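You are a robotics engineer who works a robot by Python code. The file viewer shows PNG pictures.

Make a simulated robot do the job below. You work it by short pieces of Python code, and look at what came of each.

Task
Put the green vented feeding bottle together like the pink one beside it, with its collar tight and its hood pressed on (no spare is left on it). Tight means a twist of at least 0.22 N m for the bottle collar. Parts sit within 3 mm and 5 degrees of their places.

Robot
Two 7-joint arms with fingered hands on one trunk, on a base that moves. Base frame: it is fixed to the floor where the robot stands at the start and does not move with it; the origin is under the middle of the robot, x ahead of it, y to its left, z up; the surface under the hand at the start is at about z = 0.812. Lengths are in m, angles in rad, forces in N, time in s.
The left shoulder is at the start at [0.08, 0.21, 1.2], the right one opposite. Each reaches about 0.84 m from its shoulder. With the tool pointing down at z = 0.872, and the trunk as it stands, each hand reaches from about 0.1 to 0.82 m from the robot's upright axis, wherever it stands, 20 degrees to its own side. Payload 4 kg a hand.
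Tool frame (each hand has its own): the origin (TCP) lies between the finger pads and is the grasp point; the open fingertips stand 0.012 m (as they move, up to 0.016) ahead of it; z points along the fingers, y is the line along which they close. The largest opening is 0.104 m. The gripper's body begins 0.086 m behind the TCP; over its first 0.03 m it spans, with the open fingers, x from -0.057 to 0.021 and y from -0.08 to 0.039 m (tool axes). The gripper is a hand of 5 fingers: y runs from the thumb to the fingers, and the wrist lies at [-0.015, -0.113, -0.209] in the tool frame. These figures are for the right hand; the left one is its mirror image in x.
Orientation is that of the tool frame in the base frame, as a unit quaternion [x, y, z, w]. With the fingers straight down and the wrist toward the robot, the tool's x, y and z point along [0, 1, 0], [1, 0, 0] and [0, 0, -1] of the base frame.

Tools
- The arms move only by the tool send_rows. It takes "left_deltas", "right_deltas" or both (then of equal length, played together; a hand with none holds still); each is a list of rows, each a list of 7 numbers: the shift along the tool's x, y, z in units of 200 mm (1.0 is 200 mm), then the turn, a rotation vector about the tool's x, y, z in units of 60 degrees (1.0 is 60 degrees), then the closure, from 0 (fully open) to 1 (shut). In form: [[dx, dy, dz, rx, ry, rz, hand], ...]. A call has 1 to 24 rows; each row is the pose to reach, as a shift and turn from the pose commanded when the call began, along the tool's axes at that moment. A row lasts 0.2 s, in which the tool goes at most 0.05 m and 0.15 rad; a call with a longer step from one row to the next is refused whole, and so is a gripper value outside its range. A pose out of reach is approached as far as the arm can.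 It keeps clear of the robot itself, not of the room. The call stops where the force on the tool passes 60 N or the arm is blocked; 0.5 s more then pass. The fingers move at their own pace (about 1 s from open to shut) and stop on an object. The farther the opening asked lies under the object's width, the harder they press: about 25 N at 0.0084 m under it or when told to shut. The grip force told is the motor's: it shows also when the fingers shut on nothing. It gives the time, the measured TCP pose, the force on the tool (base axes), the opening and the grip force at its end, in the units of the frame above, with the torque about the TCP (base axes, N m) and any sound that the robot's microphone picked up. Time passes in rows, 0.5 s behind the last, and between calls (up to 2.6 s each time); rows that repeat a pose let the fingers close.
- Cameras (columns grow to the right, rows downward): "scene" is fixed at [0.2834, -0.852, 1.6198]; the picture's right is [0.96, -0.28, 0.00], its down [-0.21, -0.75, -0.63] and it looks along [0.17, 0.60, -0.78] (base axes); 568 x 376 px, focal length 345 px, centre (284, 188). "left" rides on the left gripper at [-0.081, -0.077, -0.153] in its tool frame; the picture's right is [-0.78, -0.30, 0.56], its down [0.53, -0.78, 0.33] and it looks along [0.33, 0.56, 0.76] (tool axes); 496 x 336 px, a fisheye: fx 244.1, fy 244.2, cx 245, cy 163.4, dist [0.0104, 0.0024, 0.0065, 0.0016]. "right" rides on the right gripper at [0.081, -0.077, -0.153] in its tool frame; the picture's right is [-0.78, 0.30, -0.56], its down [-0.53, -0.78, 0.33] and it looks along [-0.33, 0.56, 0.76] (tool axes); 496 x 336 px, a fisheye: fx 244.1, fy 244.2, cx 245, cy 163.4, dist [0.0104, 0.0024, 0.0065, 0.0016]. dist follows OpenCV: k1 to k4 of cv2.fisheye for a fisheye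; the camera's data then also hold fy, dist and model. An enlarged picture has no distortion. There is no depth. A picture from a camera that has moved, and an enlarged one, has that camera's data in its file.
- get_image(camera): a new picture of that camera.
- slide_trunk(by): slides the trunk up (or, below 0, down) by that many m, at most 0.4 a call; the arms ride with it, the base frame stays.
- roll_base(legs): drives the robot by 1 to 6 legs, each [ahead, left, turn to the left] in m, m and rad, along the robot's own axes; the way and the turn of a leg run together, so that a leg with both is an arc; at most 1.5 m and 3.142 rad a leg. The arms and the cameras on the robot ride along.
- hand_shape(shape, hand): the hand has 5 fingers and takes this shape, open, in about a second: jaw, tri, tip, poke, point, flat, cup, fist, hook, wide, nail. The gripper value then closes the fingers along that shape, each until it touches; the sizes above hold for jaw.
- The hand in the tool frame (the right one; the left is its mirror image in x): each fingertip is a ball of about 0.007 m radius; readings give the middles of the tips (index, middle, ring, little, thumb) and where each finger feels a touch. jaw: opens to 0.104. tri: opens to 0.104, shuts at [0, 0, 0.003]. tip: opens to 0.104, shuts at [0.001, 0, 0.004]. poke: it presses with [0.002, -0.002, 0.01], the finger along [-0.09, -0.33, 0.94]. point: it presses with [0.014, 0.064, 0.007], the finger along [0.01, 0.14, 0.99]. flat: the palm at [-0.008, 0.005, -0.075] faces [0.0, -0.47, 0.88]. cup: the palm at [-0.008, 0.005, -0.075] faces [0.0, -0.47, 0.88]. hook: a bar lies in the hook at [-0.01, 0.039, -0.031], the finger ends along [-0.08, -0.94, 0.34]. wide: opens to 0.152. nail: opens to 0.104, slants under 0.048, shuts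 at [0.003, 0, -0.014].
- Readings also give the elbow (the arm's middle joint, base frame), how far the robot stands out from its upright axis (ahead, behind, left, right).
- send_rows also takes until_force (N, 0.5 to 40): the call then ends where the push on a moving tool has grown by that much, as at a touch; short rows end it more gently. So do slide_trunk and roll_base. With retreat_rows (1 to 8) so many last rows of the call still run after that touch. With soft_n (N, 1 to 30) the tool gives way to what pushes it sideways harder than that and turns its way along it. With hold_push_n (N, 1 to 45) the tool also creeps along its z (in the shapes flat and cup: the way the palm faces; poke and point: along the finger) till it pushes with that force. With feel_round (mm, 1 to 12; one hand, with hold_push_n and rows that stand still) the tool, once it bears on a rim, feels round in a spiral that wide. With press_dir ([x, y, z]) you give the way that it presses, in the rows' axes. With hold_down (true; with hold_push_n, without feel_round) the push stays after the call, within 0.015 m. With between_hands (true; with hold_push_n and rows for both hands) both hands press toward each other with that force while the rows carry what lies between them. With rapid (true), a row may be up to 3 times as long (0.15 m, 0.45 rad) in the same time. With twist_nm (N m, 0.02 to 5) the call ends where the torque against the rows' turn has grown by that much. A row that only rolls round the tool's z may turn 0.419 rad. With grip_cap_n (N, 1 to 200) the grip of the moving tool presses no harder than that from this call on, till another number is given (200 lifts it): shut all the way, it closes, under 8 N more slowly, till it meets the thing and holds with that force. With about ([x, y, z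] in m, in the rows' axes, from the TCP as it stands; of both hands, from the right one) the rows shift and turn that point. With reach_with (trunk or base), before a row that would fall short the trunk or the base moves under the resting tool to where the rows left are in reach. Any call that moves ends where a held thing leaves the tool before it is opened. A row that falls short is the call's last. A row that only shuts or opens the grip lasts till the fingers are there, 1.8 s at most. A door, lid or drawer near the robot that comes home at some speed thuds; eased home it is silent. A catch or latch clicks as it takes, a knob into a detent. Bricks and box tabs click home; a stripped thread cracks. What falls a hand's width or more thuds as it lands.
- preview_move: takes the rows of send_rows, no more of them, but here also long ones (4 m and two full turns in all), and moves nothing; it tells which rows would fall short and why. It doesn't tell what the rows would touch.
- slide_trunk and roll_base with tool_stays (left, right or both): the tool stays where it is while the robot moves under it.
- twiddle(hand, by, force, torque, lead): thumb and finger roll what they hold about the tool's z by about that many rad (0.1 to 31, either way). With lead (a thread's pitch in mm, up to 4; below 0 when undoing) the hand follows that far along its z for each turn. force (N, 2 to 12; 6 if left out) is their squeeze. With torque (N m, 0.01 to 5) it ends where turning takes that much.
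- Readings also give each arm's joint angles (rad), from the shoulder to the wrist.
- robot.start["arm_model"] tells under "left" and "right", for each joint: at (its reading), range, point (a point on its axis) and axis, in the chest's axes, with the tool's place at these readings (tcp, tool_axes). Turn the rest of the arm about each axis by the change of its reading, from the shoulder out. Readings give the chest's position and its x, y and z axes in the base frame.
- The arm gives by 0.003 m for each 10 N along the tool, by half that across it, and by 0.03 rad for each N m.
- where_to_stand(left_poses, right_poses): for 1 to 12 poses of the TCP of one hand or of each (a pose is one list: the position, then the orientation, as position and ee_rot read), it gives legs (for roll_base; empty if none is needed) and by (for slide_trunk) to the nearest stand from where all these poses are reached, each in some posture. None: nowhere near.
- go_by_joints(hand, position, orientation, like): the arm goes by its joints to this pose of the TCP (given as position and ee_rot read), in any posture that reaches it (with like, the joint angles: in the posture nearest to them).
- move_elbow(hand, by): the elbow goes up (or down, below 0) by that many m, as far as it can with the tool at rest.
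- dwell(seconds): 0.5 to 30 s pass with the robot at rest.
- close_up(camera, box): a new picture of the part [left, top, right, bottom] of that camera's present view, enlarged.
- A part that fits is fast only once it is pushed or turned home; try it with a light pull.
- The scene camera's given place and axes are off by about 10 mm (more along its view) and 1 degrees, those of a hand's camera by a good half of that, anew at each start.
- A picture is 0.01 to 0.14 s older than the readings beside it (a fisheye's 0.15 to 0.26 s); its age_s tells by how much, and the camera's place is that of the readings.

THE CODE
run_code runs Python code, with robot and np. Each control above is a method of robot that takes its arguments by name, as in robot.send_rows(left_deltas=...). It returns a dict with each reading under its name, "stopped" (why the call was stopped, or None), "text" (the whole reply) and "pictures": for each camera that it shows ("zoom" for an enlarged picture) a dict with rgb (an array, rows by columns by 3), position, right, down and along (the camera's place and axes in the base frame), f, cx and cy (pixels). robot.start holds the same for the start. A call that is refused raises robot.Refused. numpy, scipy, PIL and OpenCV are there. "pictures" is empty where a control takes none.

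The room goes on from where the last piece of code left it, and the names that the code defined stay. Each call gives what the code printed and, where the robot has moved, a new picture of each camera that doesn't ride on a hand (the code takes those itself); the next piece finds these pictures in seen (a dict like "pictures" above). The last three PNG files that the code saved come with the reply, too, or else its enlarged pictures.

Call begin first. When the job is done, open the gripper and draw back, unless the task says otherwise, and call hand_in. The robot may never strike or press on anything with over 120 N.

Request:
begin()

```text
The code runs in /workdir/runs/start0.
time: 0.0
left_position: [0.5575, -0.0585, 1.1691]
left_ee_rot: [0.707, 0.707, 0.0, -0.001]
left_ft_force: [-0.2, 0.5, 0.5]
left_moment: [-0.03, 0.05, 0.0]
left_finger_gap: 0.1035
left_finger_force: 0.1
left_shape: jaw
left_fingertips: [[-0.0069, 0.0585, 0.0026], [0.0114, 0.0594, 0.004], [0.0279, 0.0607, -0.0004], [0.0425, 0.057, -0.0189], [0.0003, -0.0597, 0.0023]]
left_joint angles: [-0.616, 1.361, 0.016, 1.194, -0.398, -1.967, 0.342]
left_elbow: [0.3167, 0.0419, 1.1183]
right_position: [0.3442, -0.4783, 1.0828]
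right_ee_rot: [0.707, 0.707, 0.0, 0.0]
right_ft_force: [0.1, 0.5, 0.5]
right_moment: [-0.03, -0.02, -0.03]
right_finger_gap: 0.1034
right_finger_force: 0.0
right_shape: jaw
right_fingertips: [[0.0065, 0.0583, 0.0034], [-0.0105, 0.0586, 0.0044], [-0.0282, 0.0586, -0.0001], [-0.0426, 0.057, -0.0192], [-0.0005, -0.0593, 0.0029]]
right_joint angles: [1.459, 1.011, -0.456, 1.841, 1.136, -2.014, -0.206]
right_elbow: [0.1024, -0.4533, 1.0251]
trunk travel left (down, up): [-0.575, 0.265]
robot x, y, heading: [-0.0014, -0.0018, 0.001]
stands out: [0.633, 0.27, 0.298, 0.541]
chest position: [0.0029, -0.0029, 1.1994]
chest axes: [[1.0, 0.0, -0.0023], [0.0, 1.0, 0.0019], [0.0023, -0.0019, 1.0]]
at 0 s; pictures: scene
```

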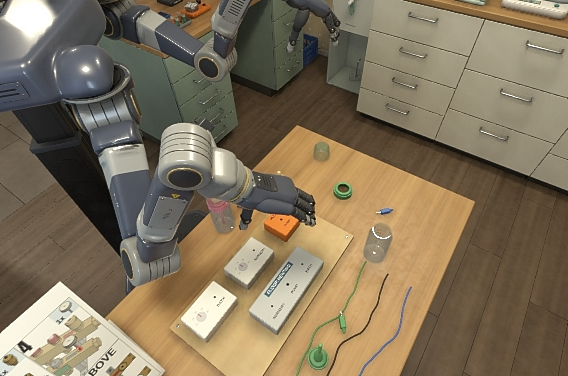

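```python
from PIL import Image
import json
print(robot.start.keys())
print(robot.start['arm_model'])
def save(p,name,scale=1):
    im=Image.fromarray(np.asarray(p['rgb']).astype(np.uint8))
    if scale!=1: im=im.resize((int(im.width*scale),int(im.height*scale)),Image.LANCZOS)
    im.save(name)
r=robot.close_up(camera='scene',box=[290,120,430,280])
print(r['text'])
print({k:v for k,v in r['pictures']['zoom'].items() if k!='rgb'})
save(r['pictures']['zoom'],'a.png')
r=robot.get_image(camera='left'); save(r['pictures']['left'],'b.png',2)
print({k:v for k,v in r['pictures']['left'].items() if k!='rgb'})
r=robot.get_image(camera='right'); save(r['pictures']['right'],'c.png',2)
```

```text
dict_keys(['stopped', 'text', 'time', 'left_position', 'left_ee_rot', 'left_ft_force', 'left_moment', 'left_finger_gap', 'left_finger_force', 'left_shape', 'left_fingertips', 'left_joint angles', 'left_elbow', 'right_position', 'right_ee_rot', 'right_ft_force', 'right_moment', 'right_finger_gap', 'right_finger_force', 'right_shape', 'right_fingertips', 'right_joint angles', 'right_elbow', 'trunk travel left (down, up)', 'robot x, y, heading', 'stands out', 'chest position', 'chest axes', 'pictures', 'arm_model'])
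{'left': {'at': [-0.6161, 1.36101, 0.01501, 1.19346, -0.39863, -1.96786, 0.34208], 'range': [[-1.8675, 1.8675], [-1.15192, 2.16421], [-2.56563, 2.56563], [0.03491, 2.56563], [-2.86234, 2.86234], [-2.00713, 2.00713], [-3.00197, 3.00197]], 'point': [[0.0771, 0.2124, 0.0699], [0.0773, 0.2123, -0.0001], [0.1492, 0.1614, -0.0186], [0.3134, 0.0447, -0.0813], [0.3438, 0.025, 0.0098], [0.4373, -0.0377, 0.1799], [0.4796, -0.0378, 0.1242]], 'axis': [[-0.0023, 0.0019, 1.0], [-0.5779, -0.8161, 0.0002], [-0.7987, 0.5656, 0.2054], [-0.5753, -0.8178, 0.0149], [-0.4582, 0.3071, -0.8341], [-0.2672, -0.9426, -0.2003], [-0.6046, 0.0022, 0.7965]], 'slides': [False, False, False, False, False, False, False], 'tcp': [0.5515, -0.0533, -0.0288], 'tool_axes': [[0.0, 1.0, -0.0027], [1.0, 0.0, 0.0035], [0.0035, -0.0027, -1.0]]}, 'right': {'at': [1.45927, 1.01037, -0.45571, 1.84167, 1.13569, -2.01359, -0.20665], 'range': [[-1.8675, 1.8675], [-1.15192, 2.16421], [-2.56563, 2.56563], [0.03491, 2.56563], [-2.86234, 2.86234], [-2.00713, 2.00713], [-3.00197, 3.00197]], 'point': [[0.0771, -0.2076, 0.0707], [0.0773, -0.2077, 0.0007], [0.0859, -0.2836, -0.047], [0.0962, -0.4521, -0.1735], [0.1345, -0.4511, -0.0832], [0.2253, -0.4884, 0.0956], [0.2677, -0.4886, 0.0398]], 'axis': [[0.0023, -0.0019, -1.0], [-0.9938, -0.1114, -0.002], [0.0955, -0.8428, -0.5297], [-0.8671, -0.3318, 0.3715], [0.4454, -0.1828, 0.8765], [-0.1634, -0.9791, -0.1212], [0.6045, -0.0023, -0.7966]], 'slides': [False, False, False, False, False, False, False], 'tcp': [0.3395, -0.474, -0.1133], 'tool_axes': [[0.0, 1.0, -0.0029], [1.0, 0.0, 0.0034], [0.0034, -0.0029, -1.0]]}}
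2.35 times; it has an f, cx and cy of its own
{'position': array([ 0.2834, -0.852 ,  1.6198]), 'right': array([ 0.9613, -0.2754,  0.    ]), 'down': array([-0.2147, -0.7494, -0.6263]), 'along': array([ 0.1725,  0.6021, -0.7796]), 'f': 809.9, 'cx': 105.4, 'cy': 159.8, 'age_s': 0.097}
{'position': array([ 0.4793, -0.1389,  1.3215]), 'right': array([-0.2973, -0.7754, -0.5571]), 'down': array([-0.7768,  0.5358, -0.3311]), 'along': array([ 0.5552,  0.3342, -0.7616]), 'f': 244.1, 'cx': 245.0, 'cy': 163.4, 'fy': 244.2, 'dist': array([0.0104, 0.0024, 0.0065, 0.0016]), 'model': 'fisheye', 'age_s': 0.206}
at 0 s; pictures: a.png, b.png, c.png
```

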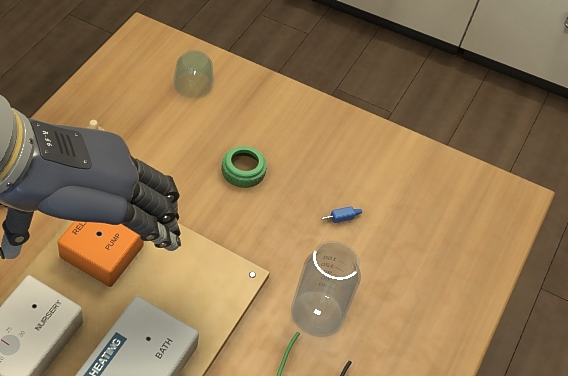

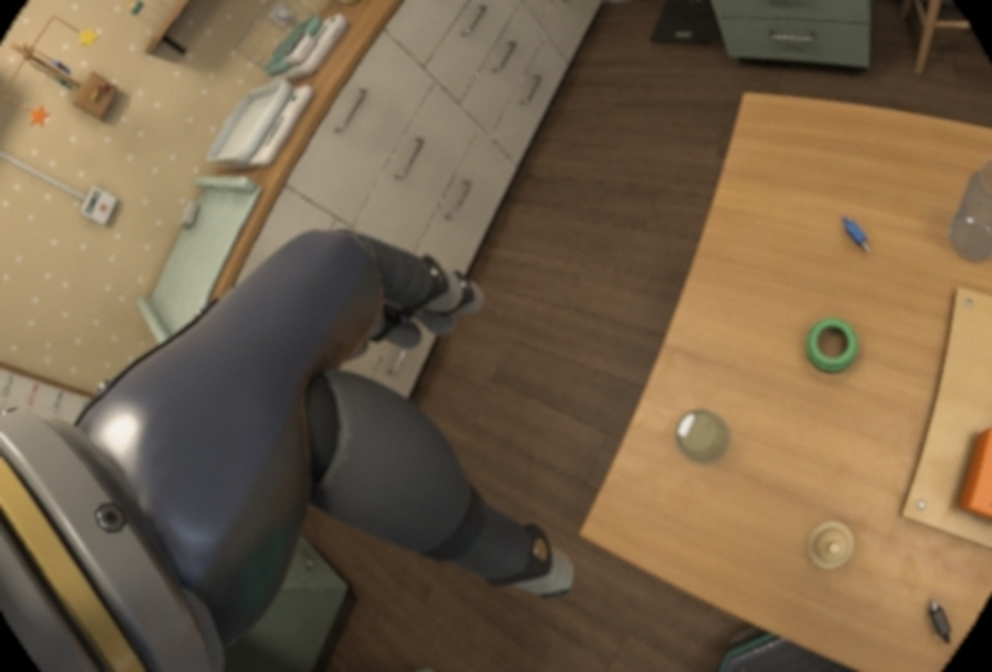

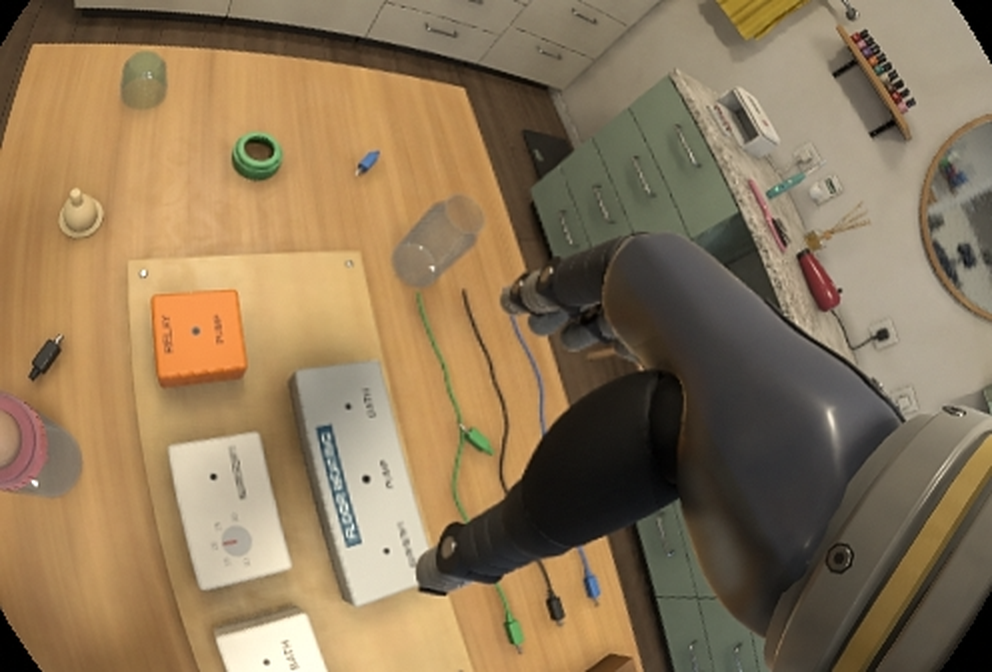

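```python
r=robot.close_up(camera='scene',box=[260,270,420,376]); save(r['pictures']['zoom'],'a.png',1.5)
r=robot.close_up(camera='scene',box=[180,170,280,250]); save(r['pictures']['zoom'],'b.png',1.5)
r=robot.get_image(camera='scene'); save(r['pictures']['scene'],'c.png',2)
```

```text
at 0 s; pictures: a.png, b.png, c.png
```

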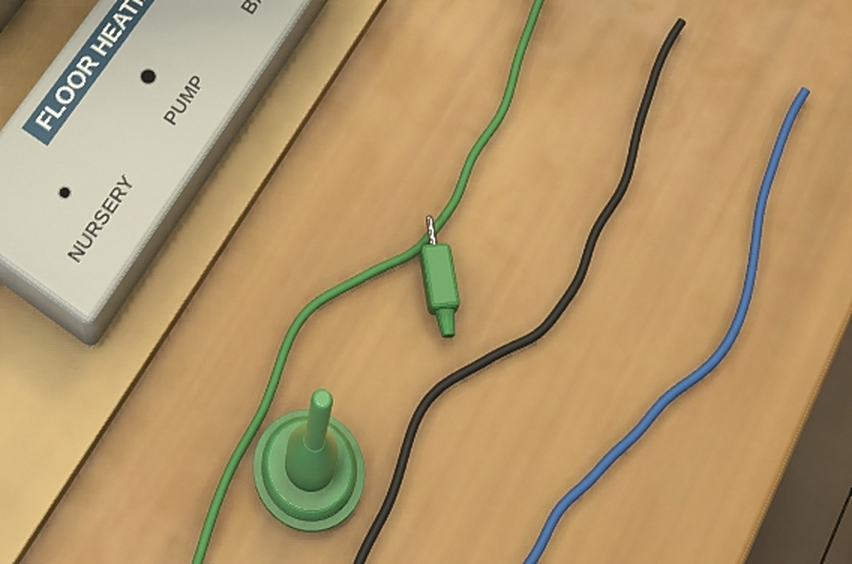

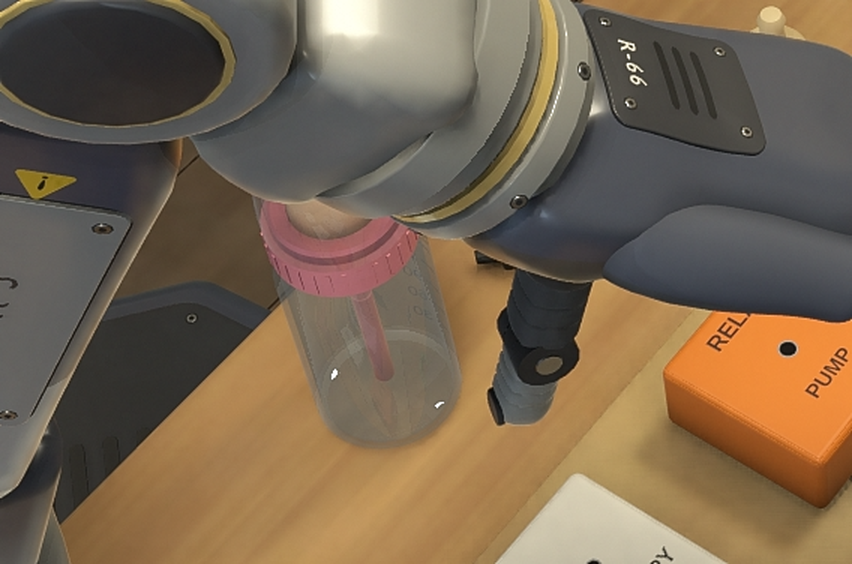

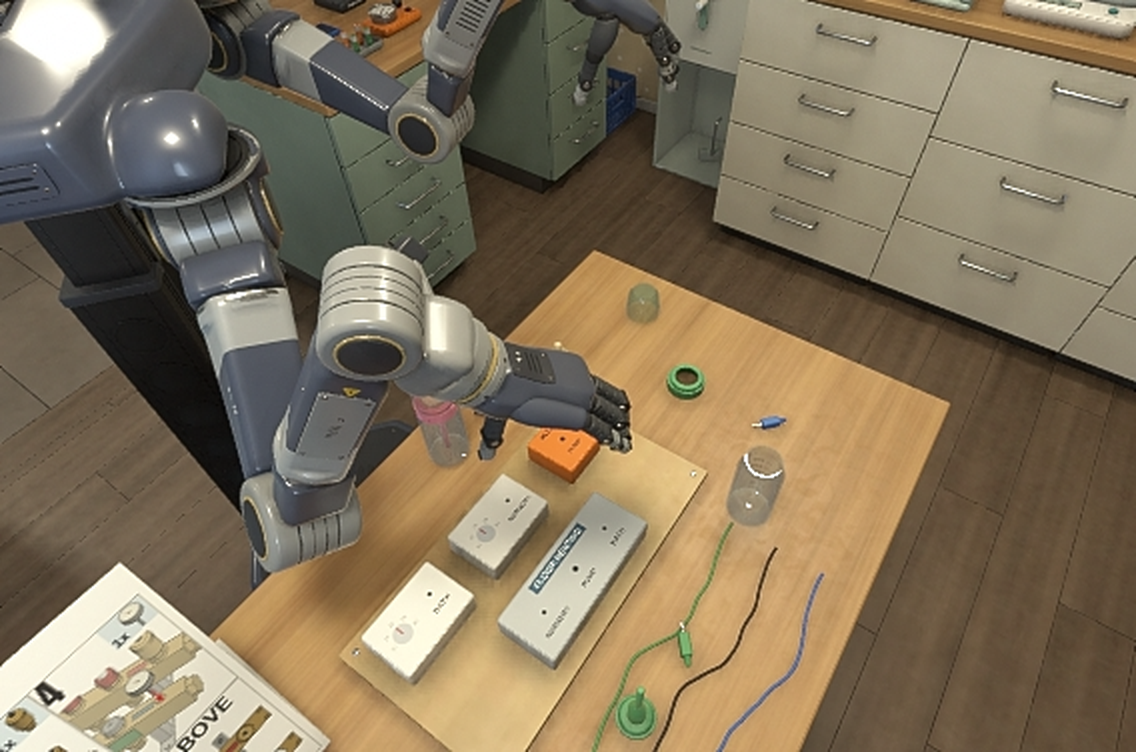

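```python
import cv2
from scipy.spatial.transform import Rotation as Rot, Slerp
np.set_printoptions(precision=4,suppress=True,linewidth=150)
def ray(p,u,v):
    f=p['f']; fy=p.get('fy',f)
    x=(u-p['cx'])/f; y=(v-p['cy'])/fy
    if p.get('model')=='fisheye':
        q=cv2.fisheye.undistortPoints(np.array([[[x,y]]],float),np.eye(3),np.array(p['dist'],float))[0,0]
        x,y=q
    d=np.array(p['along'])+x*np.array(p['right'])+y*np.array(p['down'])
    return d/np.linalg.norm(d)
def onz(p,u,v,z=0.812):
    d=ray(p,u,v); o=np.array(p['position']); return o+d*(z-o[2])/d[2]
def proj(p,X):
    X=np.atleast_2d(X)-np.array(p['position'])
    c=np.stack([X@np.array(p['right']),X@np.array(p['down']),X@np.array(p['along'])],1)
    f=p['f']; fy=p.get('fy',f)
    if p.get('model')=='fisheye':
        r=np.hypot(c[:,0],c[:,1]); th=np.arctan2(r,c[:,2]); k=p['dist']
        td=th*(1+k[0]*th**2+k[1]*th**4+k[2]*th**6+k[3]*th**8)
        s=td/np.maximum(r,1e-9)
        return np.stack([p['cx']+f*c[:,0]*s,p['cy']+fy*c[:,1]*s],1)
    return np.stack([p['cx']+f*c[:,0]/c[:,2],p['cy']+fy*c[:,1]/c[:,2]],1)
def zoom(cam,box):
    return robot.close_up(camera=cam,box=[float(b) for b in box])['pictures']['zoom']
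def pic(cam):
    return robot.get_image(camera=cam)['pictures'][cam]
def zoomat(cam,X,w=90):
    p=pic(cam); u,v=proj(p,X)[0]
    H,W=p['rgb'].shape[:2]; h=w*H/W
    l=np.clip(u-w/2,0,W-w); t=np.clip(v-h/2,0,H-h)
    return zoom(cam,[round(l),round(t),round(l+w),round(t+h)])
def sheet(ps,name,cols=2,scale=1):
    ims=[Image.fromarray(np.asarray(p['rgb'] if isinstance(p,dict) else p).astype(np.uint8)) for p in ps]
    w=max(i.width for i in ims); h=max(i.height for i in ims)
    rows=(len(ims)+cols-1)//cols
    S=Image.new('RGB',(w*cols,h*rows))
    for k,i in enumerate(ims): S.paste(i,((k%cols)*w,(k//cols)*h))
    if scale!=1: S=S.resize((int(S.width*scale),int(S.height*scale)),Image.LANCZOS)
    S.save(name)
sc=pic('scene')
for n,(u,v) in dict(bottle=(375,254),vent=(318,358),collar=(343,192),hood=(321,154),pink=(225,223),c1=(297,125),c2=(474,201),c3=(405,376),c4=(110,320)).items():
    print(n,onz(sc,u,v))
z1=zoom('scene',[331,210,425,272]); z2=zoom('scene',[296,160,390,222]); z3=zoom('scene',[274,314,368,376]); z4=zoom('scene',[274,120,368,182])
sheet([z1,z2,z3,z4],'a.png')
y1=zoom('right',[180,90,262,146]); y2=zoom('right',[90,50,172,106]); y3=zoom('right',[5,80,87,136]); y4=zoom('right',[0,190,100,258])
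sheet([y1,y2,y3,y4],'b.png')
print({k:v for k,v in y1.items() if k!='rgb'},y1['rgb'].shape)
```

```text
bottle [ 0.6293 -0.5055  0.812 ]
vent [ 0.4032 -0.6997  0.812 ]
collar [ 0.6269 -0.2912  0.812 ]
hood [ 0.6175 -0.1245  0.812 ]
pink [ 0.2701 -0.3029  0.812 ]
c1 [0.5846 0.0331 0.812 ]
c2 [ 0.9818 -0.4276  0.812 ]
c3 [ 0.5665 -0.7824  0.812 ]
c4 [-0.0297 -0.4922  0.812 ]
{'position': array([ 0.2692, -0.395 ,  1.2357]), 'right': array([ 0.2963, -0.7773,  0.5551]), 'down': array([-0.7767, -0.5344, -0.3337]), 'along': array([ 0.5559, -0.3322, -0.762 ]), 'f': 1405.5, 'cx': 394.9, 'cy': 520.7, 'age_s': 0.208} (496, 496, 3)
at 0 s; pictures: a.png, b.png
```

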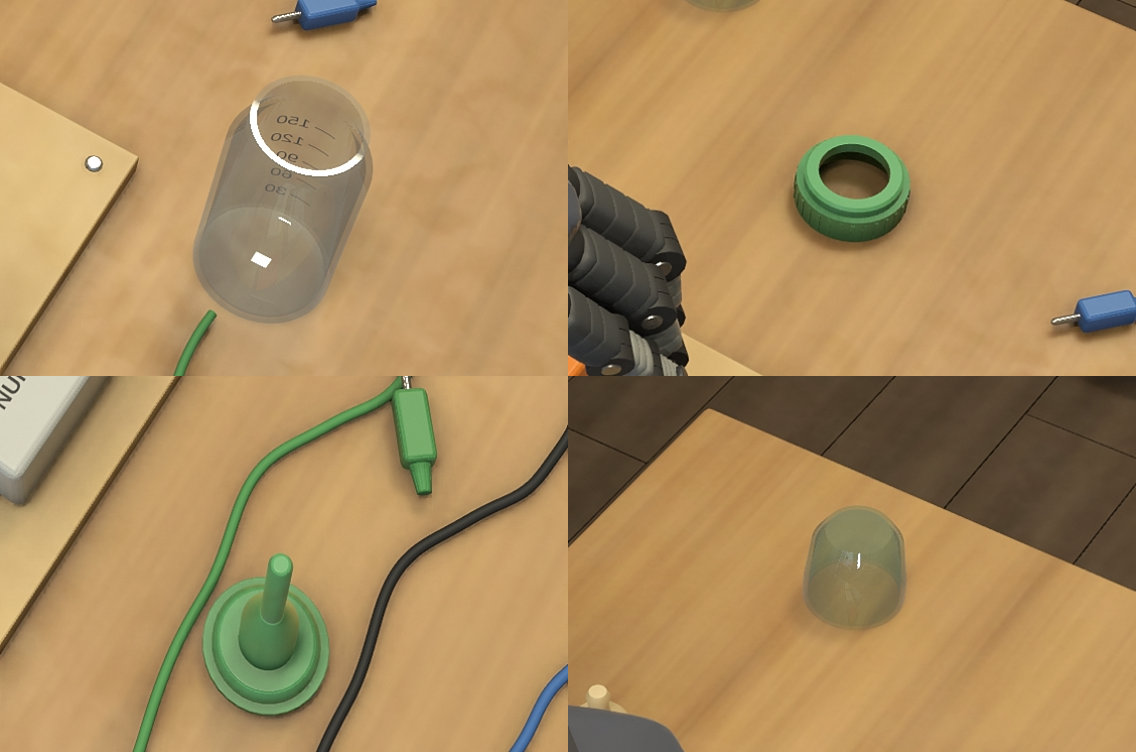

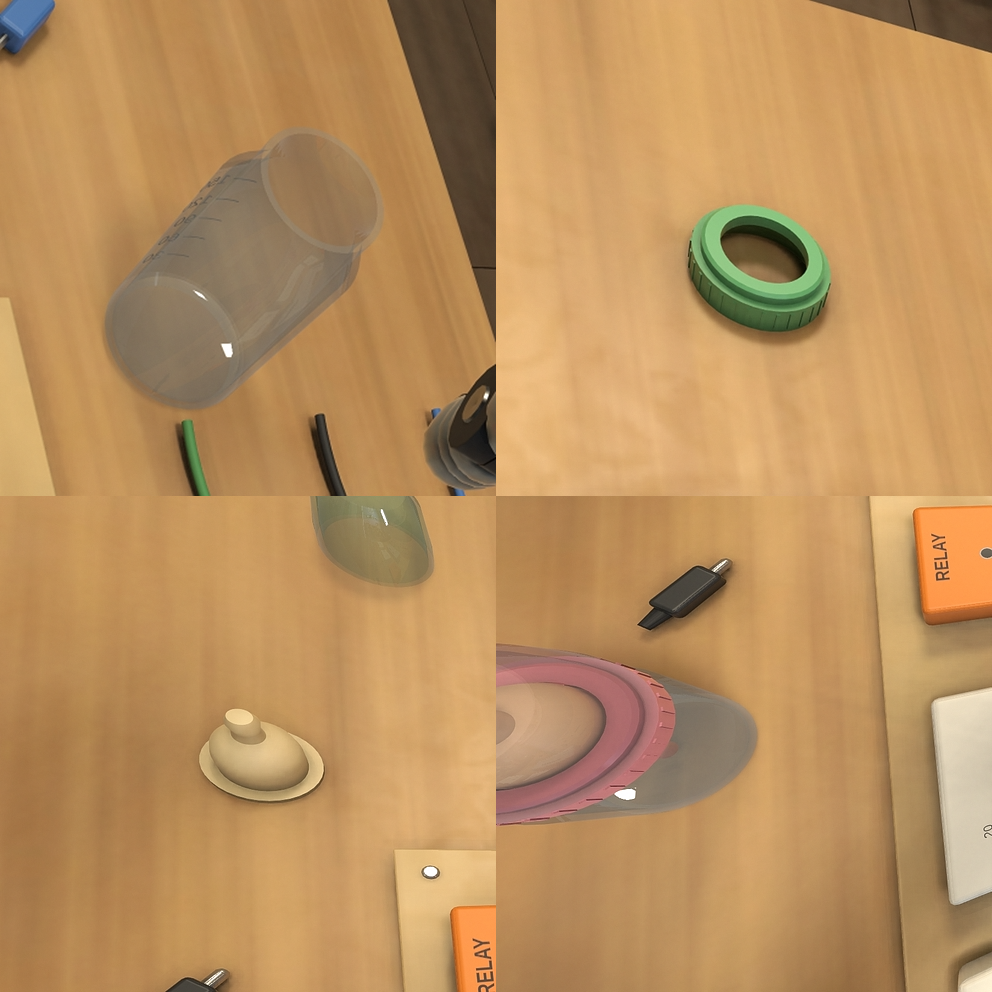

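```python
S={'r':robot.start}
G={'left':0.0,'right':0.0}
def upd(r):
    S['r']=r; return r
def pose(h):
    r=S['r']; return np.array(r[h+'_position'],float), Rot.from_quat(r[h+'_ee_rot'])
def show(h=None):
    r=S['r']
    for k in ([h] if h else ['left','right']):
        p,R=pose(k); M=R.as_matrix()
        print(k,'p',p,'y',np.round(M[:,1],3),'z',np.round(M[:,2],3),'F',r[k+'_ft_force'],'M',r[k+'_moment'],'gap',r[k+'_finger_gap'],'gf',r[k+'_finger_force'],'q',r[k+'_joint angles'],'elb',r[k+'_elbow'])
    if r.get('stopped'): print('STOPPED',r['stopped'])
def frame(y,z):
    z=np.array(z,float); z/=np.linalg.norm(z); y=np.array(y,float); y=y-z*(y@z); y/=np.linalg.norm(y)
    return Rot.from_matrix(np.stack([np.cross(y,z),y,z],1))
def down(yaw_deg):
    a=np.radians(yaw_deg); return frame([np.cos(a),np.sin(a),0],[0,0,-1])
def mkrows(h,p1=None,R1=None,g=None,step=0.04,astep=0.13,n=None,start=None):
    p0,R0=start if start is not None else pose(h)
    p1=p0 if p1 is None else np.array(p1,float); R1=R0 if R1 is None else R1
    d=R0.inv().apply(p1-p0); rv=(R0.inv()*R1).as_rotvec()
    if n is None: n=max(1,int(np.ceil(max(np.linalg.norm(d)/step,np.linalg.norm(rv)/astep))))
    g=G[h] if g is None else g
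    return [[*(d*k/n/0.2),*(rv*k/n/np.radians(60)),g] for k in range(1,n+1)]
def send(h,rows,**kw):
    rows=[[float(x) for x in r] for r in rows]
    r=upd(robot.send_rows(**{h+'_deltas':rows},**kw)); G[h]=rows[-1][6]; return r
def move(h,p1=None,R1=None,g=None,step=0.04,astep=0.13,**kw):
    p0,R0=pose(h)
    p1=p0 if p1 is None else np.array(p1,float); R1=R0 if R1 is None else R1
    for it in range(20):
        rows=mkrows(h,p1,R1,g,step,astep)
        r=send(h,rows[:24],**kw)
        if r['stopped']: print('STOPPED',r['stopped']); break
        if len(rows)<=24: break
    return r
def prev(h,p1=None,R1=None,n=8):
    rows=mkrows(h,p1,R1,n=n)
    return robot.preview_move(**{h+'_deltas':[[float(x) for x in r] for r in rows]})['text']
print(prev('right',[0.34,-0.52,1.2],down(-50)))
print(prev('right',[0.34,-0.52,1.15],down(-80)))
```

```text
every row is in reach
right fingertips at the last pose, as now bent (base frame): [[0.381, -0.559, 1.198], [0.369, -0.571, 1.197], [0.356, -0.582, 1.201], [0.343, -0.59, 1.22], [0.301, -0.473, 1.199]]
every row is in reach
right fingertips at the last pose, as now bent (base frame): [[0.355, -0.575, 1.148], [0.338, -0.579, 1.147], [0.322, -0.582, 1.151], [0.307, -0.582, 1.17], [0.329, -0.461, 1.149]]
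at 0 s; pictures: scene
```

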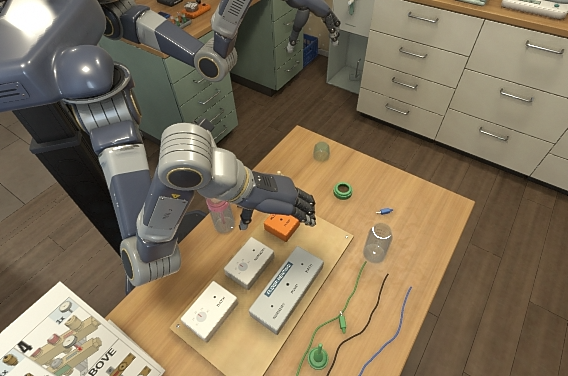

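```python
r=move('right',[0.36,-0.50,1.18],down(-60)); print(r['text'])
save(pic('right'),'a.png',2)
```

```text
time: 2.3
left_position: [0.5576, -0.0581, 1.169]
left_ee_rot: [0.707, 0.707, 0.0, -0.001]
left_ft_force: [0.6, 0.7, 0.7]
left_moment: [0.0, -0.02, 0.0]
left_finger_gap: 0.1035
left_finger_force: 0.1
left_shape: jaw
left_fingertips: [[-0.0069, 0.0585, 0.0026], [0.0114, 0.0594, 0.004], [0.0279, 0.0607, -0.0004], [0.0425, 0.057, -0.0189], [0.0003, -0.0597, 0.0023]]
left_joint angles: [-0.616, 1.358, 0.016, 1.194, -0.398, -1.967, 0.342]
left_elbow: [0.3167, 0.0419, 1.1183]
right_position: [0.3576, -0.4984, 1.1801]
right_ee_rot: [0.967, 0.256, 0.0, -0.001]
right_ft_force: [0.4, -0.5, -0.5]
right_moment: [-0.01, 0.03, 0.0]
right_finger_gap: 0.1034
right_finger_force: 0.1
right_shape: jaw
right_fingertips: [[0.0065, 0.0583, 0.0034], [-0.0105, 0.0586, 0.0044], [-0.0282, 0.0586, -0.0001], [-0.0426, 0.057, -0.0192], [-0.0005, -0.0593, 0.0029]]
right_joint angles: [1.607, 1.714, -0.922, 1.798, 1.218, -1.929, 1.07]
right_elbow: [0.0515, -0.5095, 1.2339]
right joints allow a turn about the tool's z of: [0.175, -2.269]
trunk travel left (down, up): [-0.575, 0.265]
robot x, y, heading: [-0.0014, -0.0018, 0.001]
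stands out: [0.633, 0.27, 0.298, 0.58]
chest position: [0.0029, -0.0017, 1.2006]
chest axes: [[1.0, 0.0, -0.0022], [0.0, 1.0, 0.0018], [0.0022, -0.0018, 1.0]]
at 2 s; pictures: scene, a.png
```

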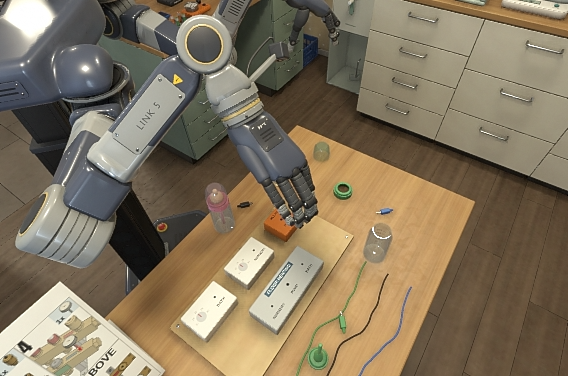

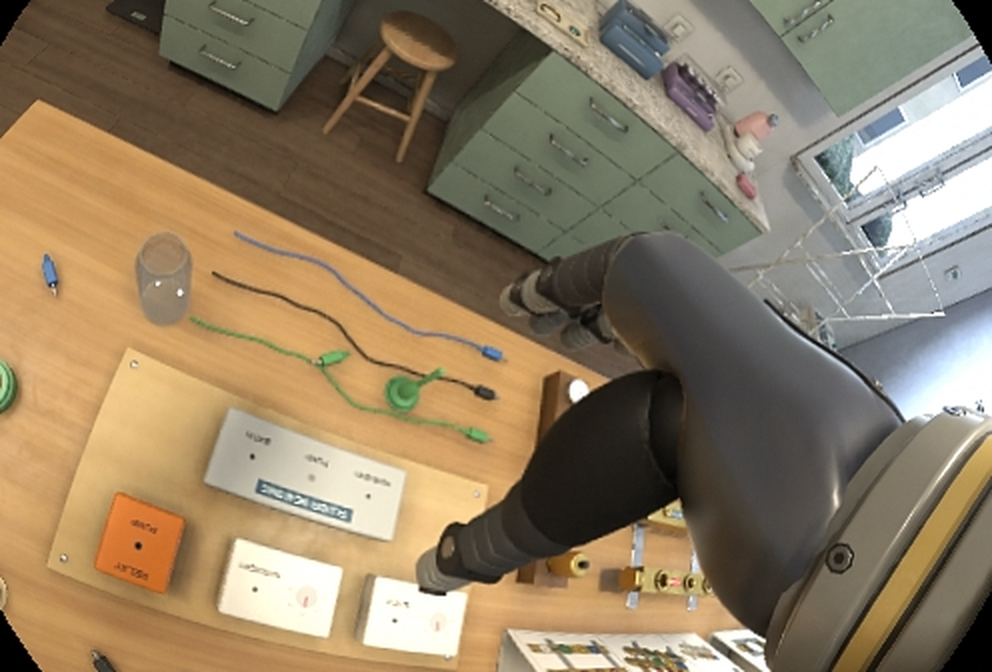

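```python
z1=zoom('scene',[175,176,269,238]); save(z1,'a.png',2)
zv=zoomat('right',[0.403,-0.70,0.84],82); zb=zoomat('right',[0.63,-0.505,0.86],82)
sheet([zv,zb],'b.png')
sv=zoom('scene',[274,314,368,376]); sb=zoom('scene',[331,210,425,272])
for z in (z1,zv,zb,sv,sb): print({k:v for k,v in z.items() if k!='rgb'},z['rgb'].shape)
```

```text
{'position': array([ 0.2834, -0.852 ,  1.6198]), 'right': array([ 0.9613, -0.2754,  0.    ]), 'down': array([-0.2147, -0.7494, -0.6263]), 'along': array([ 0.1725,  0.6021, -0.7796]), 'f': 2082.5, 'cx': 658.6, 'cy': 73.2, 'age_s': 0.072} (376, 568, 3)
{'position': array([ 0.3919, -0.39  ,  1.3327]), 'right': array([-0.5279, -0.6419,  0.5563]), 'down': array([-0.8492,  0.4113, -0.3312]), 'along': array([-0.0162, -0.6471, -0.7622]), 'f': 1422.3, 'cx': 454.3, 'cy': 180.1, 'age_s': 0.183} (496, 496, 3)
{'position': array([ 0.3919, -0.39  ,  1.3327]), 'right': array([-0.5279, -0.6419,  0.5563]), 'down': array([-0.8492,  0.4113, -0.3312]), 'along': array([-0.0162, -0.6471, -0.7622]), 'f': 900.7, 'cx': 940.2, 'cy': 460.2, 'age_s': 0.183} (496, 496, 3)
{'position': array([ 0.2834, -0.852 ,  1.6198]), 'right': array([ 0.9613, -0.2754,  0.    ]), 'down': array([-0.2147, -0.7494, -0.6263]), 'along': array([ 0.1725,  0.6021, -0.7796]), 'f': 2082.5, 'cx': 60.4, 'cy': -760.0, 'age_s': 0.072} (376, 568, 3)
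{'position': array([ 0.2834, -0.852 ,  1.6198]), 'right': array([ 0.9613, -0.2754,  0.    ]), 'down': array([-0.2147, -0.7494, -0.6263]), 'along': array([ 0.1725,  0.6021, -0.7796]), 'f': 2082.5, 'cx': -284.0, 'cy': -132.3, 'age_s': 0.072} (376, 568, 3)
at 2 s; pictures: a.png, b.png
```

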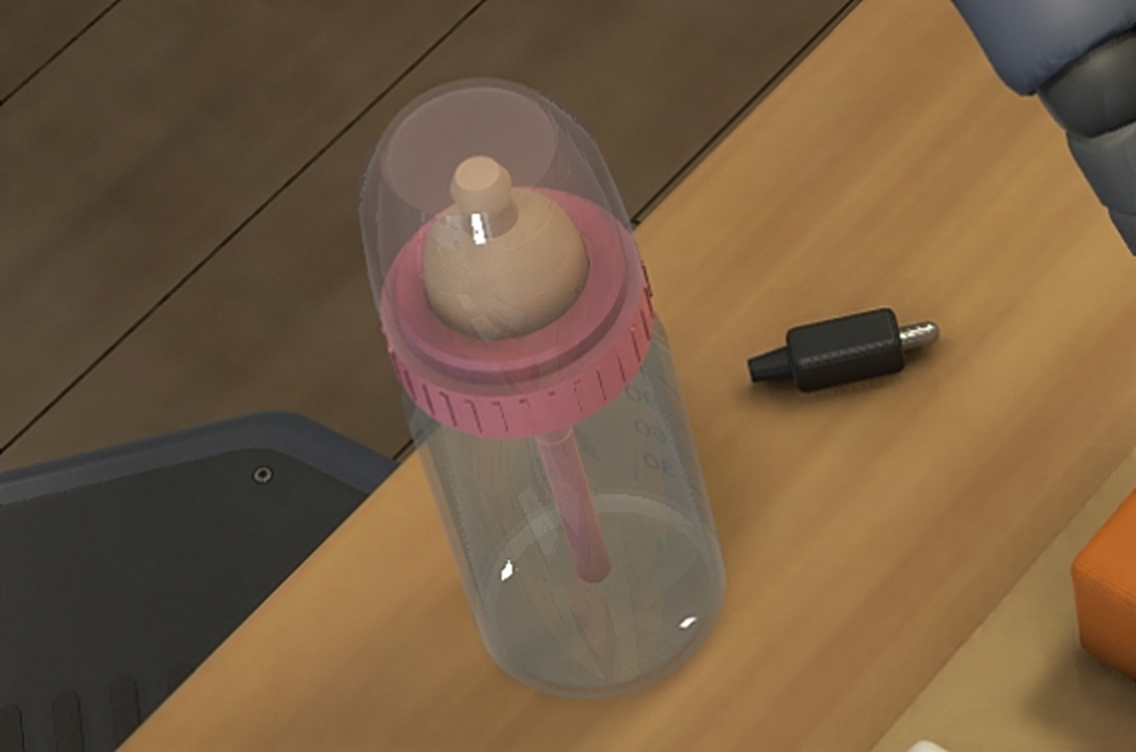

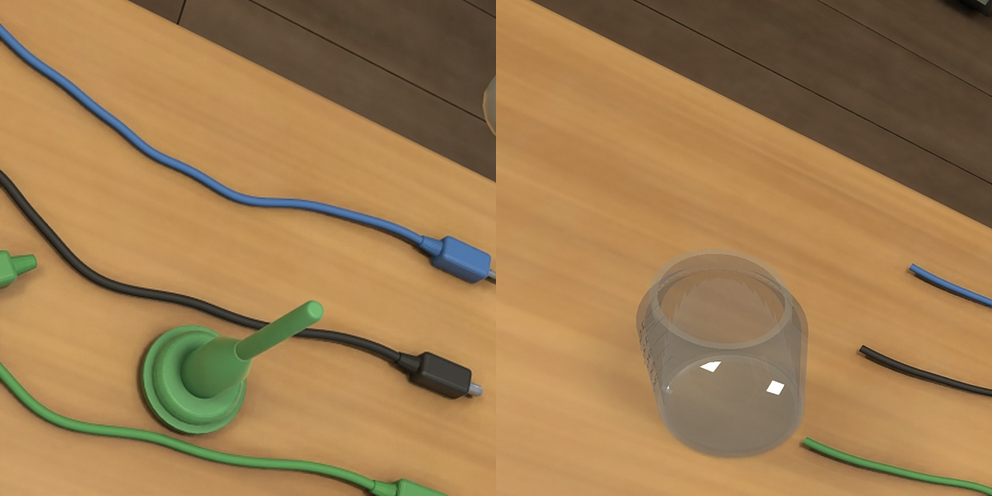

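```python
def tri(obs):
    A=np.zeros((3,3)); b=np.zeros(3)
    for p,u,v in obs:
        d=ray(p,u,v); P=np.eye(3)-np.outer(d,d); A+=P; b+=P@np.array(p['position'])
    X=np.linalg.solve(A,b)
    res=[np.linalg.norm(np.cross(ray(p,u,v),X-np.array(p['position']))) for p,u,v in obs]
    return X,np.array(res)
def vert(p,base,u,v):
    # height on vertical through base nearest to ray
    d=ray(p,u,v); o=np.array(p['position']); t=((np.array(base[:2])-o[:2])@d[:2])/(d[:2]@d[:2]); X=o+t*d; return X
def width(p,X,px): return px*((np.array(X)-p['position'])@p['along'])/p['f']
print('vent base',tri([(sv,266,270),(zv,194,378)]),onz(sv,266,270,0.814),onz(zv,194,378,0.814))
print('vent tip',tri([(sv,281,189),(zv,314,310)]), vert(zv,onz(zv,194,378,0.814),314,310))
X=onz(sv,266,270,0.814); print('flange',width(sv,X,125),'step',width(sv,X,102),'bulb',width(sv,X+[0,0,.02],59),'tube',width(sv,X+[0,0,.08],23))
print('bottle rim',tri([(sb,310,125),(zb,722-496,299),(y1,322,190)]))
print('bottle base',tri([(sb,261,263),(zb,732-496,406),(y1,174,341)]))
X=tri([(sb,310,125),(zb,722-496,299)])[0]; print('rim d',width(sb,X,119),'body',width(sb,X-[0,0,.1],134))
Xp=onz(z1,604/2,596/2); print('pink base',Xp,width(z1,Xp,245/2))
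for n,(u,v) in dict(hoodtop=(473,148),teattop=(481,173),collartop=(508,272),collarshoulder=(514,297),collarbot=(523,335),tube=(594,568)).items(): print(n,vert(z1,Xp,u/2,v/2))
print('collar d',width(z1,Xp+[0,0,.1],274/2))
```

```text
vent base (array([ 0.3886, -0.6879,  0.7712]), array([0.0209, 0.0209])) [ 0.4027 -0.7009  0.814 ] [ 0.3704 -0.6592  0.814 ]
vent tip (array([ 0.3876, -0.6873,  0.8805]), array([0.0187, 0.0187])) [ 0.3713 -0.6593  0.9149]
flange 0.04440236820515725 step 0.036232332455408314 bulb 0.020516175655979477 tube 0.007481217502450015
bottle rim (array([ 0.6329, -0.4784,  0.8739]), array([0.0146, 0.017 , 0.0026]))
bottle base (array([ 0.6335, -0.4784,  0.7516]), array([0.0187, 0.0196, 0.0018]))
rim d 0.04983416913799695 body 0.061132180854070996
pink base [ 0.2688 -0.3101  0.812 ] 0.05609060458613415
hoodtop [ 0.2649 -0.3102  0.9773]
teattop [ 0.2652 -0.3102  0.9692]
collartop [ 0.2656 -0.3102  0.9363]
collarshoulder [ 0.2656 -0.3102  0.9278]
collarbot [ 0.2655 -0.3102  0.9145]
tube [ 0.2682 -0.3101  0.824 ]
collar d 0.05760119955875459
at 2 s; pictures: none, as the robot has not moved
```

```python
print(prev('left',[0.35,0.25,1.1],down(0)))
r=move('left',[0.35,0.25,1.1],down(0)); show('left')
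Rl=frame([np.cos(-0.7)*0.5,np.sin(-0.7)*0.5,0.85],[np.cos(-0.7)*0.85,np.sin(-0.7)*0.85,-0.5])
print(prev('left',[0.35,0.28,0.8],down(-40)))
save(pic('left'),'a.png',2)
```

```text
every row is in reach
left fingertips at the last pose, as now bent (base frame): [[0.406, 0.246, 1.096], [0.407, 0.263, 1.095], [0.408, 0.28, 1.099], [0.405, 0.295, 1.118], [0.289, 0.252, 1.097]]
left p [0.3503 0.2544 1.0983] y [ 1.     0.    -0.001] z [-0.001  0.001 -1.   ] F [1.0, 0.6, 0.3] M [-0.01, -0.01, 0.02] gap 0.1034 gf 0.2 q [-0.84, 1.756, 1.019, 2.337, -1.436, -1.792, -1.457] elb [0.2676, -0.0211, 1.2442]
every row is in reach
left fingertips at the last pose, as now bent (base frame): [[0.389, 0.234, 0.798], [0.401, 0.247, 0.797], [0.412, 0.259, 0.801], [0.42, 0.273, 0.82], [0.303, 0.314, 0.799]]
at 5 s; pictures: scene, a.png
```

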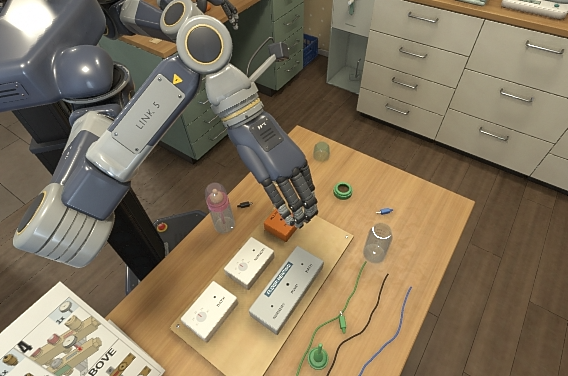

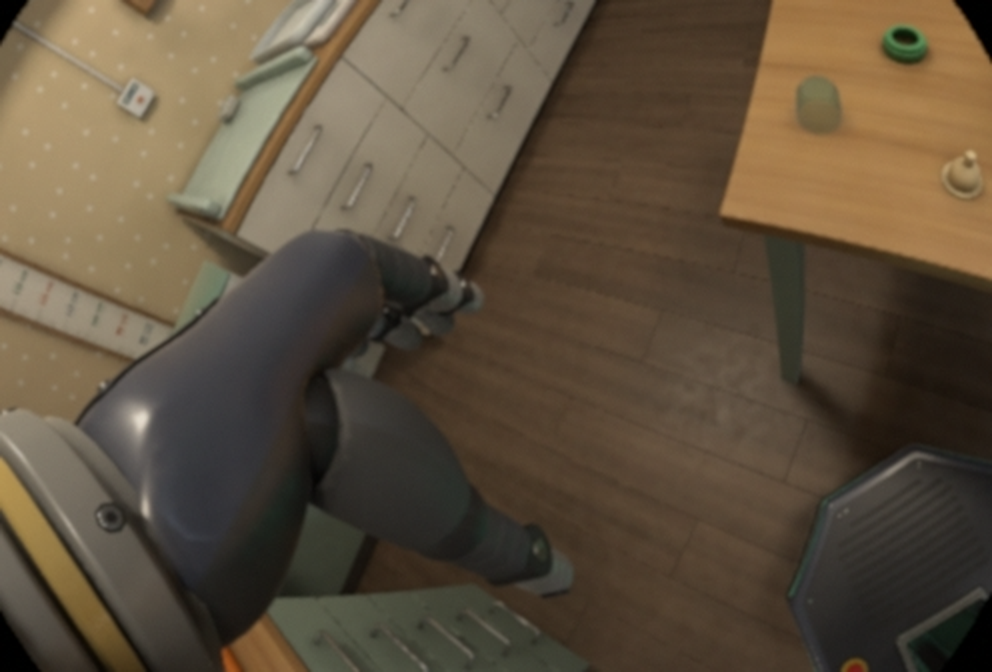

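```python
p=pic('left')
print('leg',onz(p,396,190,0),'corner',onz(p,361,107))
for z in (0.15,0.2,0.25): print(z,'base',onz(p,458,223,z),onz(p,410,250,z),onz(p,394,298,z),'col',onz(p,491,295,z),onz(p,449,320,z))
AM=robot.start['arm_model']
def fk(h,q,full=False):
    m=AM[h]; R=np.eye(3); t=np.zeros(3); pts=[]; axs=[]
    for i in range(7):
        a=np.array(m['axis'][i]); a/=np.linalg.norm(a); pt=np.array(m['point'][i])
        pts.append(R@pt+t); axs.append(R@a)
        Ri=Rot.from_rotvec(a*(q[i]-m['at'][i])).as_matrix(); ti=pt-Ri@pt
        t=R@ti+t; R=R@Ri
    P=R@np.array(m['tcp'])+t; T=R@np.array(m['tool_axes']).T
    return (P,T,np.array(pts),np.array(axs)) if full else (P,T)
def chest():
    r=S['r']; return np.array(r['chest position']),np.array(r['chest axes']).T
for h in ('left','right'):
    P,T=fk(h,S['r'][h+'_joint angles']); c,C=chest(); print(h,C@P+c,pose(h)[0],(Rot.from_matrix(C@T).inv()*pose(h)[1]).magnitude())
    print(np.round(fk(h,np.zeros(7),True)[2],3),np.round(fk(h,np.zeros(7),True)[3],2),fk(h,np.zeros(7)))
```

```text
leg [0.5278 0.0177 0.    ] corner [0.543 0.079 0.812]
0.15 base [ 0.2272 -0.1239  0.15  ] [0.2427 0.1094 0.15  ] [0.0934 0.2535 0.15  ] col [-0.1056 -0.1109  0.15  ] [-0.1046  0.0844  0.15  ]
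0.2 base [ 0.2292 -0.1105  0.2   ] [0.2441 0.1123 0.2   ] [0.1016 0.2498 0.2   ] col [-0.0884 -0.0981  0.2   ] [-0.0875  0.0883  0.2   ]
0.25 base [ 0.2313 -0.0971  0.25  ] [0.2455 0.1151 0.25  ] [0.1097 0.2461 0.25  ] col [-0.0712 -0.0852  0.25  ] [-0.0704  0.0923  0.25  ]
left [0.3477 0.2558 1.0991] [0.3503 0.2544 1.0983] 0.0025754730710815087
[[ 0.077  0.212  0.07 ]
 [ 0.077  0.212 -0.   ]
 [ 0.077  0.212 -0.09 ]
 [ 0.058  0.212 -0.3  ]
 [ 0.078  0.212 -0.396]
 [ 0.079  0.211 -0.6  ]
 [ 0.079  0.211 -0.67 ]] [[-0.  0.  1.]
 [-0. -1.  0.]
 [-0.  0.  1.]
 [-0. -1.  0.]
 [-0.  0.  1.]
 [-0. -1.  0.]
 [-0.  0.  1.]] (array([ 0.0439,  0.1957, -0.8355]), array([[ 0.    ,  0.8001, -0.5999],
       [ 1.    , -0.0011, -0.0015],
       [-0.0019, -0.5999, -0.8001]]))
right [ 0.3558 -0.4957  1.183 ] [ 0.3587 -0.4974  1.1808] 0.004565896458347293
[[ 0.077 -0.208  0.071]
 [ 0.077 -0.208  0.001]
 [ 0.077 -0.208 -0.089]
 [ 0.058 -0.208 -0.299]
 [ 0.078 -0.208 -0.395]
 [ 0.079 -0.209 -0.599]
 [ 0.079 -0.209 -0.669]] [[ 0. -0. -1.]
 [ 0. -1.  0.]
 [ 0. -0. -1.]
 [ 0. -1.  0.]
 [ 0. -0. -1.]
 [ 0. -1.  0.]
 [ 0. -0. -1.]] (array([ 0.044 , -0.1944, -0.8349]), array([[-0.0001,  0.8001, -0.5999],
       [ 1.    , -0.0012, -0.0017],
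       [-0.0021, -0.5999, -0.8001]]))
at 5 s; pictures: none, as the robot has not moved
```

```python
from scipy.optimize import least_squares
def ik(h,p,R,q0,c=None,C=None,w=0.01):
    if c is None: c,C=chest()
    pc=C.T@(np.array(p)-c); Rc=C.T@R.as_matrix()
    rg=np.array(AM[h]['range']); q0=np.clip(np.array(q0,float),rg[:,0]+0.021,rg[:,1]-0.021)
    def f(q):
        P,T=fk(h,q); return np.r_[(P-pc)*5,Rot.from_matrix(T@Rc.T).as_rotvec(),w*(q-q0)]
    s=least_squares(f,q0,bounds=(rg[:,0]+0.02,rg[:,1]-0.02),max_nfev=60)
    e=np.linalg.norm(s.fun[:6]); pts=fk(h,s.x,True)[2]
    return s.x,e,C@pts[3]+c,np.min(np.minimum(s.x-rg[:,0],rg[:,1]-s.x))
QN={'left':[0.2,0.6,-0.2,1.6,0,-1.4,0],'right':[0.2,0.6,-0.2,1.6,0,-1.4,0]}
for h,p in (('left',[0.48,0.27,1.08]),('right',[0.48,-0.25,1.08])):
    q,e,el,mg=ik(h,p,down(0),QN[h]); print(h,q,e,el,mg)
```

```text
left [ 0.7681  1.0366 -0.6117  1.9255  0.7304 -1.9871  0.361 ] 0.0003793105663566021 [0.2511 0.3924 1.0331] 0.020000000000001572
right [ 0.7418  1.0525 -0.6514  1.9412  0.7319 -1.9871  0.4303] 0.00039556707265415986 [ 0.2575 -0.3892  1.0379] 0.02000000000000024
at 5 s; pictures: none, as the robot has not moved
```

```python
def goj(h,p,R,like=None):
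    kw={} if like is None else dict(like=[float(x) for x in like])
    r=upd(robot.go_by_joints(hand=h,position=[float(x) for x in p],orientation=[float(x) for x in R.as_quat()],**kw))
    if r['stopped']: print('STOPPED',r['stopped'])
    return r
upd(robot.slide_trunk(by=0.1)); show()
for h,p in (('left',[0.50,0.28,1.15]),('right',[0.50,-0.22,1.15])):
    q,e,el,mg=ik(h,p,down(0),QN[h]); print(h,q,e,el,mg)
    goj(h,p,down(0),q)
show(); print(S['r']['stands out'],S['r']['chest position'])
```

```text
left p [0.3496 0.254  1.1985] y [ 1.     0.    -0.001] z [-0.001  0.001 -1.   ] F [-0.8, 0.3, 0.3] M [0.02, 0.03, 0.01] gap 0.1034 gf 0.0 q [-0.838, 1.751, 1.031, 2.344, -1.426, -1.789, -1.463] elb [0.2659, -0.0229, 1.3462]
right p [ 0.3571 -0.499   1.2794] y [ 0.497 -0.868 -0.002] z [-0.002  0.001 -1.   ] F [0.0, -1.0, 0.9] M [0.02, -0.01, -0.04] gap 0.1034 gf 0.0 q [1.611, 1.709, -0.929, 1.803, 1.216, -1.923, 1.068] elb [0.0509, -0.5097, 1.3315]
left [ 0.5502  0.8489 -0.3447  1.8729  0.4332 -1.9871  0.0888] 0.0003423245175340861 [0.2578 0.3271 1.0893] 0.020000000004406715
right [ 0.5043  0.8842 -0.5087  1.9106  0.4446 -1.9871  0.3063] 0.0004455417874292245 [ 0.2683 -0.3238  1.0973] 0.02000000000000024
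left p [0.5001 0.2807 1.15  ] y [1.    0.003 0.003] z [ 0.003  0.003 -1.   ] F [-0.5, 0.3, 0.7] M [0.02, 0.05, 0.0] gap 0.1034 gf 0.1 q [1.089, 1.271, -1.084, 1.885, 1.012, -1.578, 0.565] elb [0.1969, 0.4705, 1.2028]
right p [ 0.5014 -0.2191  1.1498] y [ 1.    -0.003 -0.001] z [-0.001 -0.004 -1.   ] F [-0.9, -1.0, 0.7] M [0.02, 0.0, -0.03] gap 0.1035 gf 0.0 q [0.993, 1.449, -1.241, 1.922, 1.068, -1.499, 0.836] elb [0.2257, -0.4706, 1.2583]
[0.576, 0.27, 0.546, 0.542] [0.0032, -0.0001, 1.3008]
at 14 s; pictures: scene
```

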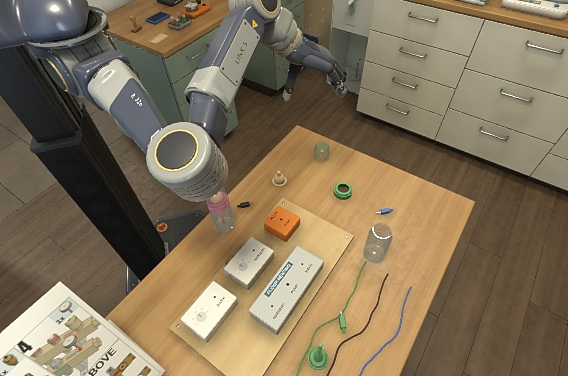

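```python
p1=pic('right'); save(p1,'a.png',2)
z=zoom('scene',[0,260,175,376]); save(z,'b.png',1.5)
```

```text
at 14 s; pictures: a.png, b.png
```

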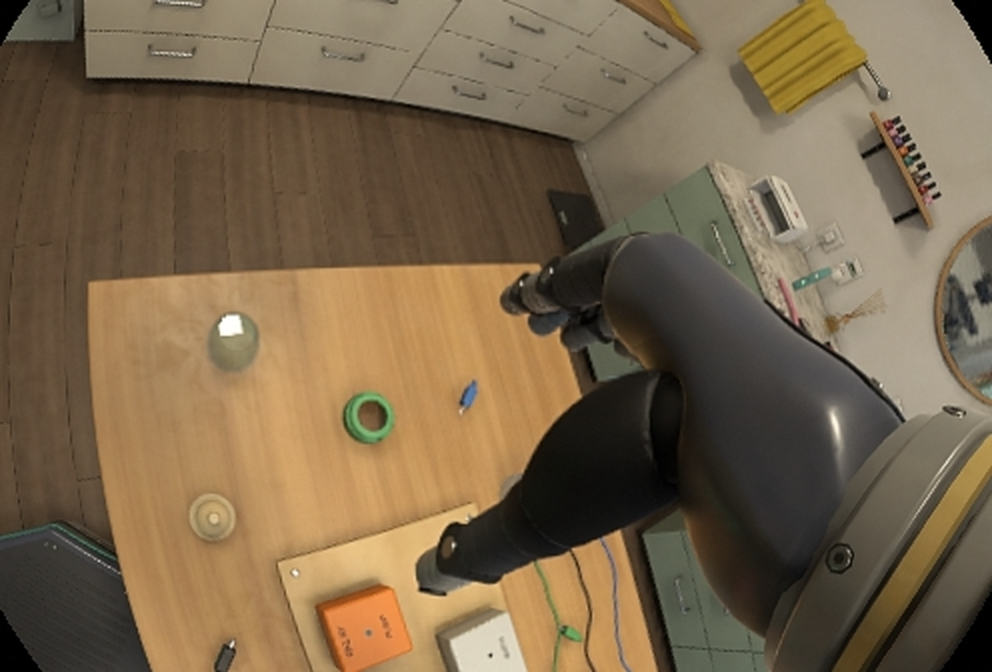

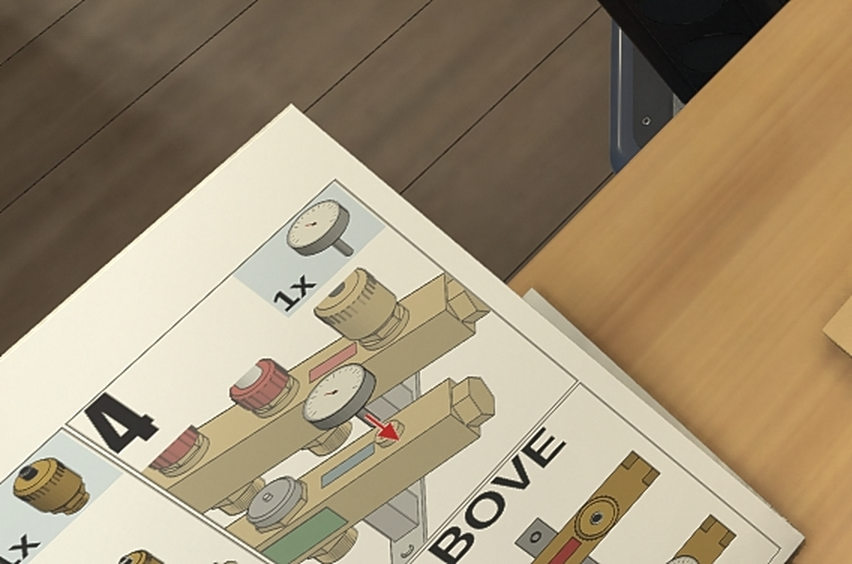

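```python
U=np.array([0.65,-0.76,0]); V=np.array([0.76,0.65,0])
B=onz(z,803/1.5,540/1.5,0.768); print(B,B@U,B@V)
d=ray(z,291/1.5,104/1.5); o=z['position']; t=((B-o)@V)/(d@V); T=o+t*d; print(T,T@U,T@V)
for zz in (0.85,0.9,0.95,1.0,1.1): X=onz(z,291/1.5,104/1.5,zz); print(X,X@U,X@V)
print(onz(z,527/1.5,289/1.5,0.768)@V)
```

```text
[ 0.0743 -0.623   0.768 ] 0.5217733061561378 -0.34851821710980097
[-0.1287 -0.3857  0.8542] 0.20952010983814467 -0.348518217109801
[-0.1309 -0.3832  0.85  ] 0.20612543353709994 -0.3485733331687915
[-0.104  -0.4136  0.9   ] 0.24675966102884458 -0.34791359471927275
[-0.0771 -0.4441  0.95  ] 0.28739388852058917 -0.3472538562697539
[-0.0502 -0.4745  1.    ] 0.3280281160123338 -0.3465941178202351
[ 0.0036 -0.5354  1.1   ] 0.40929657099582306 -0.3452746409211975
-0.34396581196860626
at 14 s; pictures: none, as the robot has not moved
```

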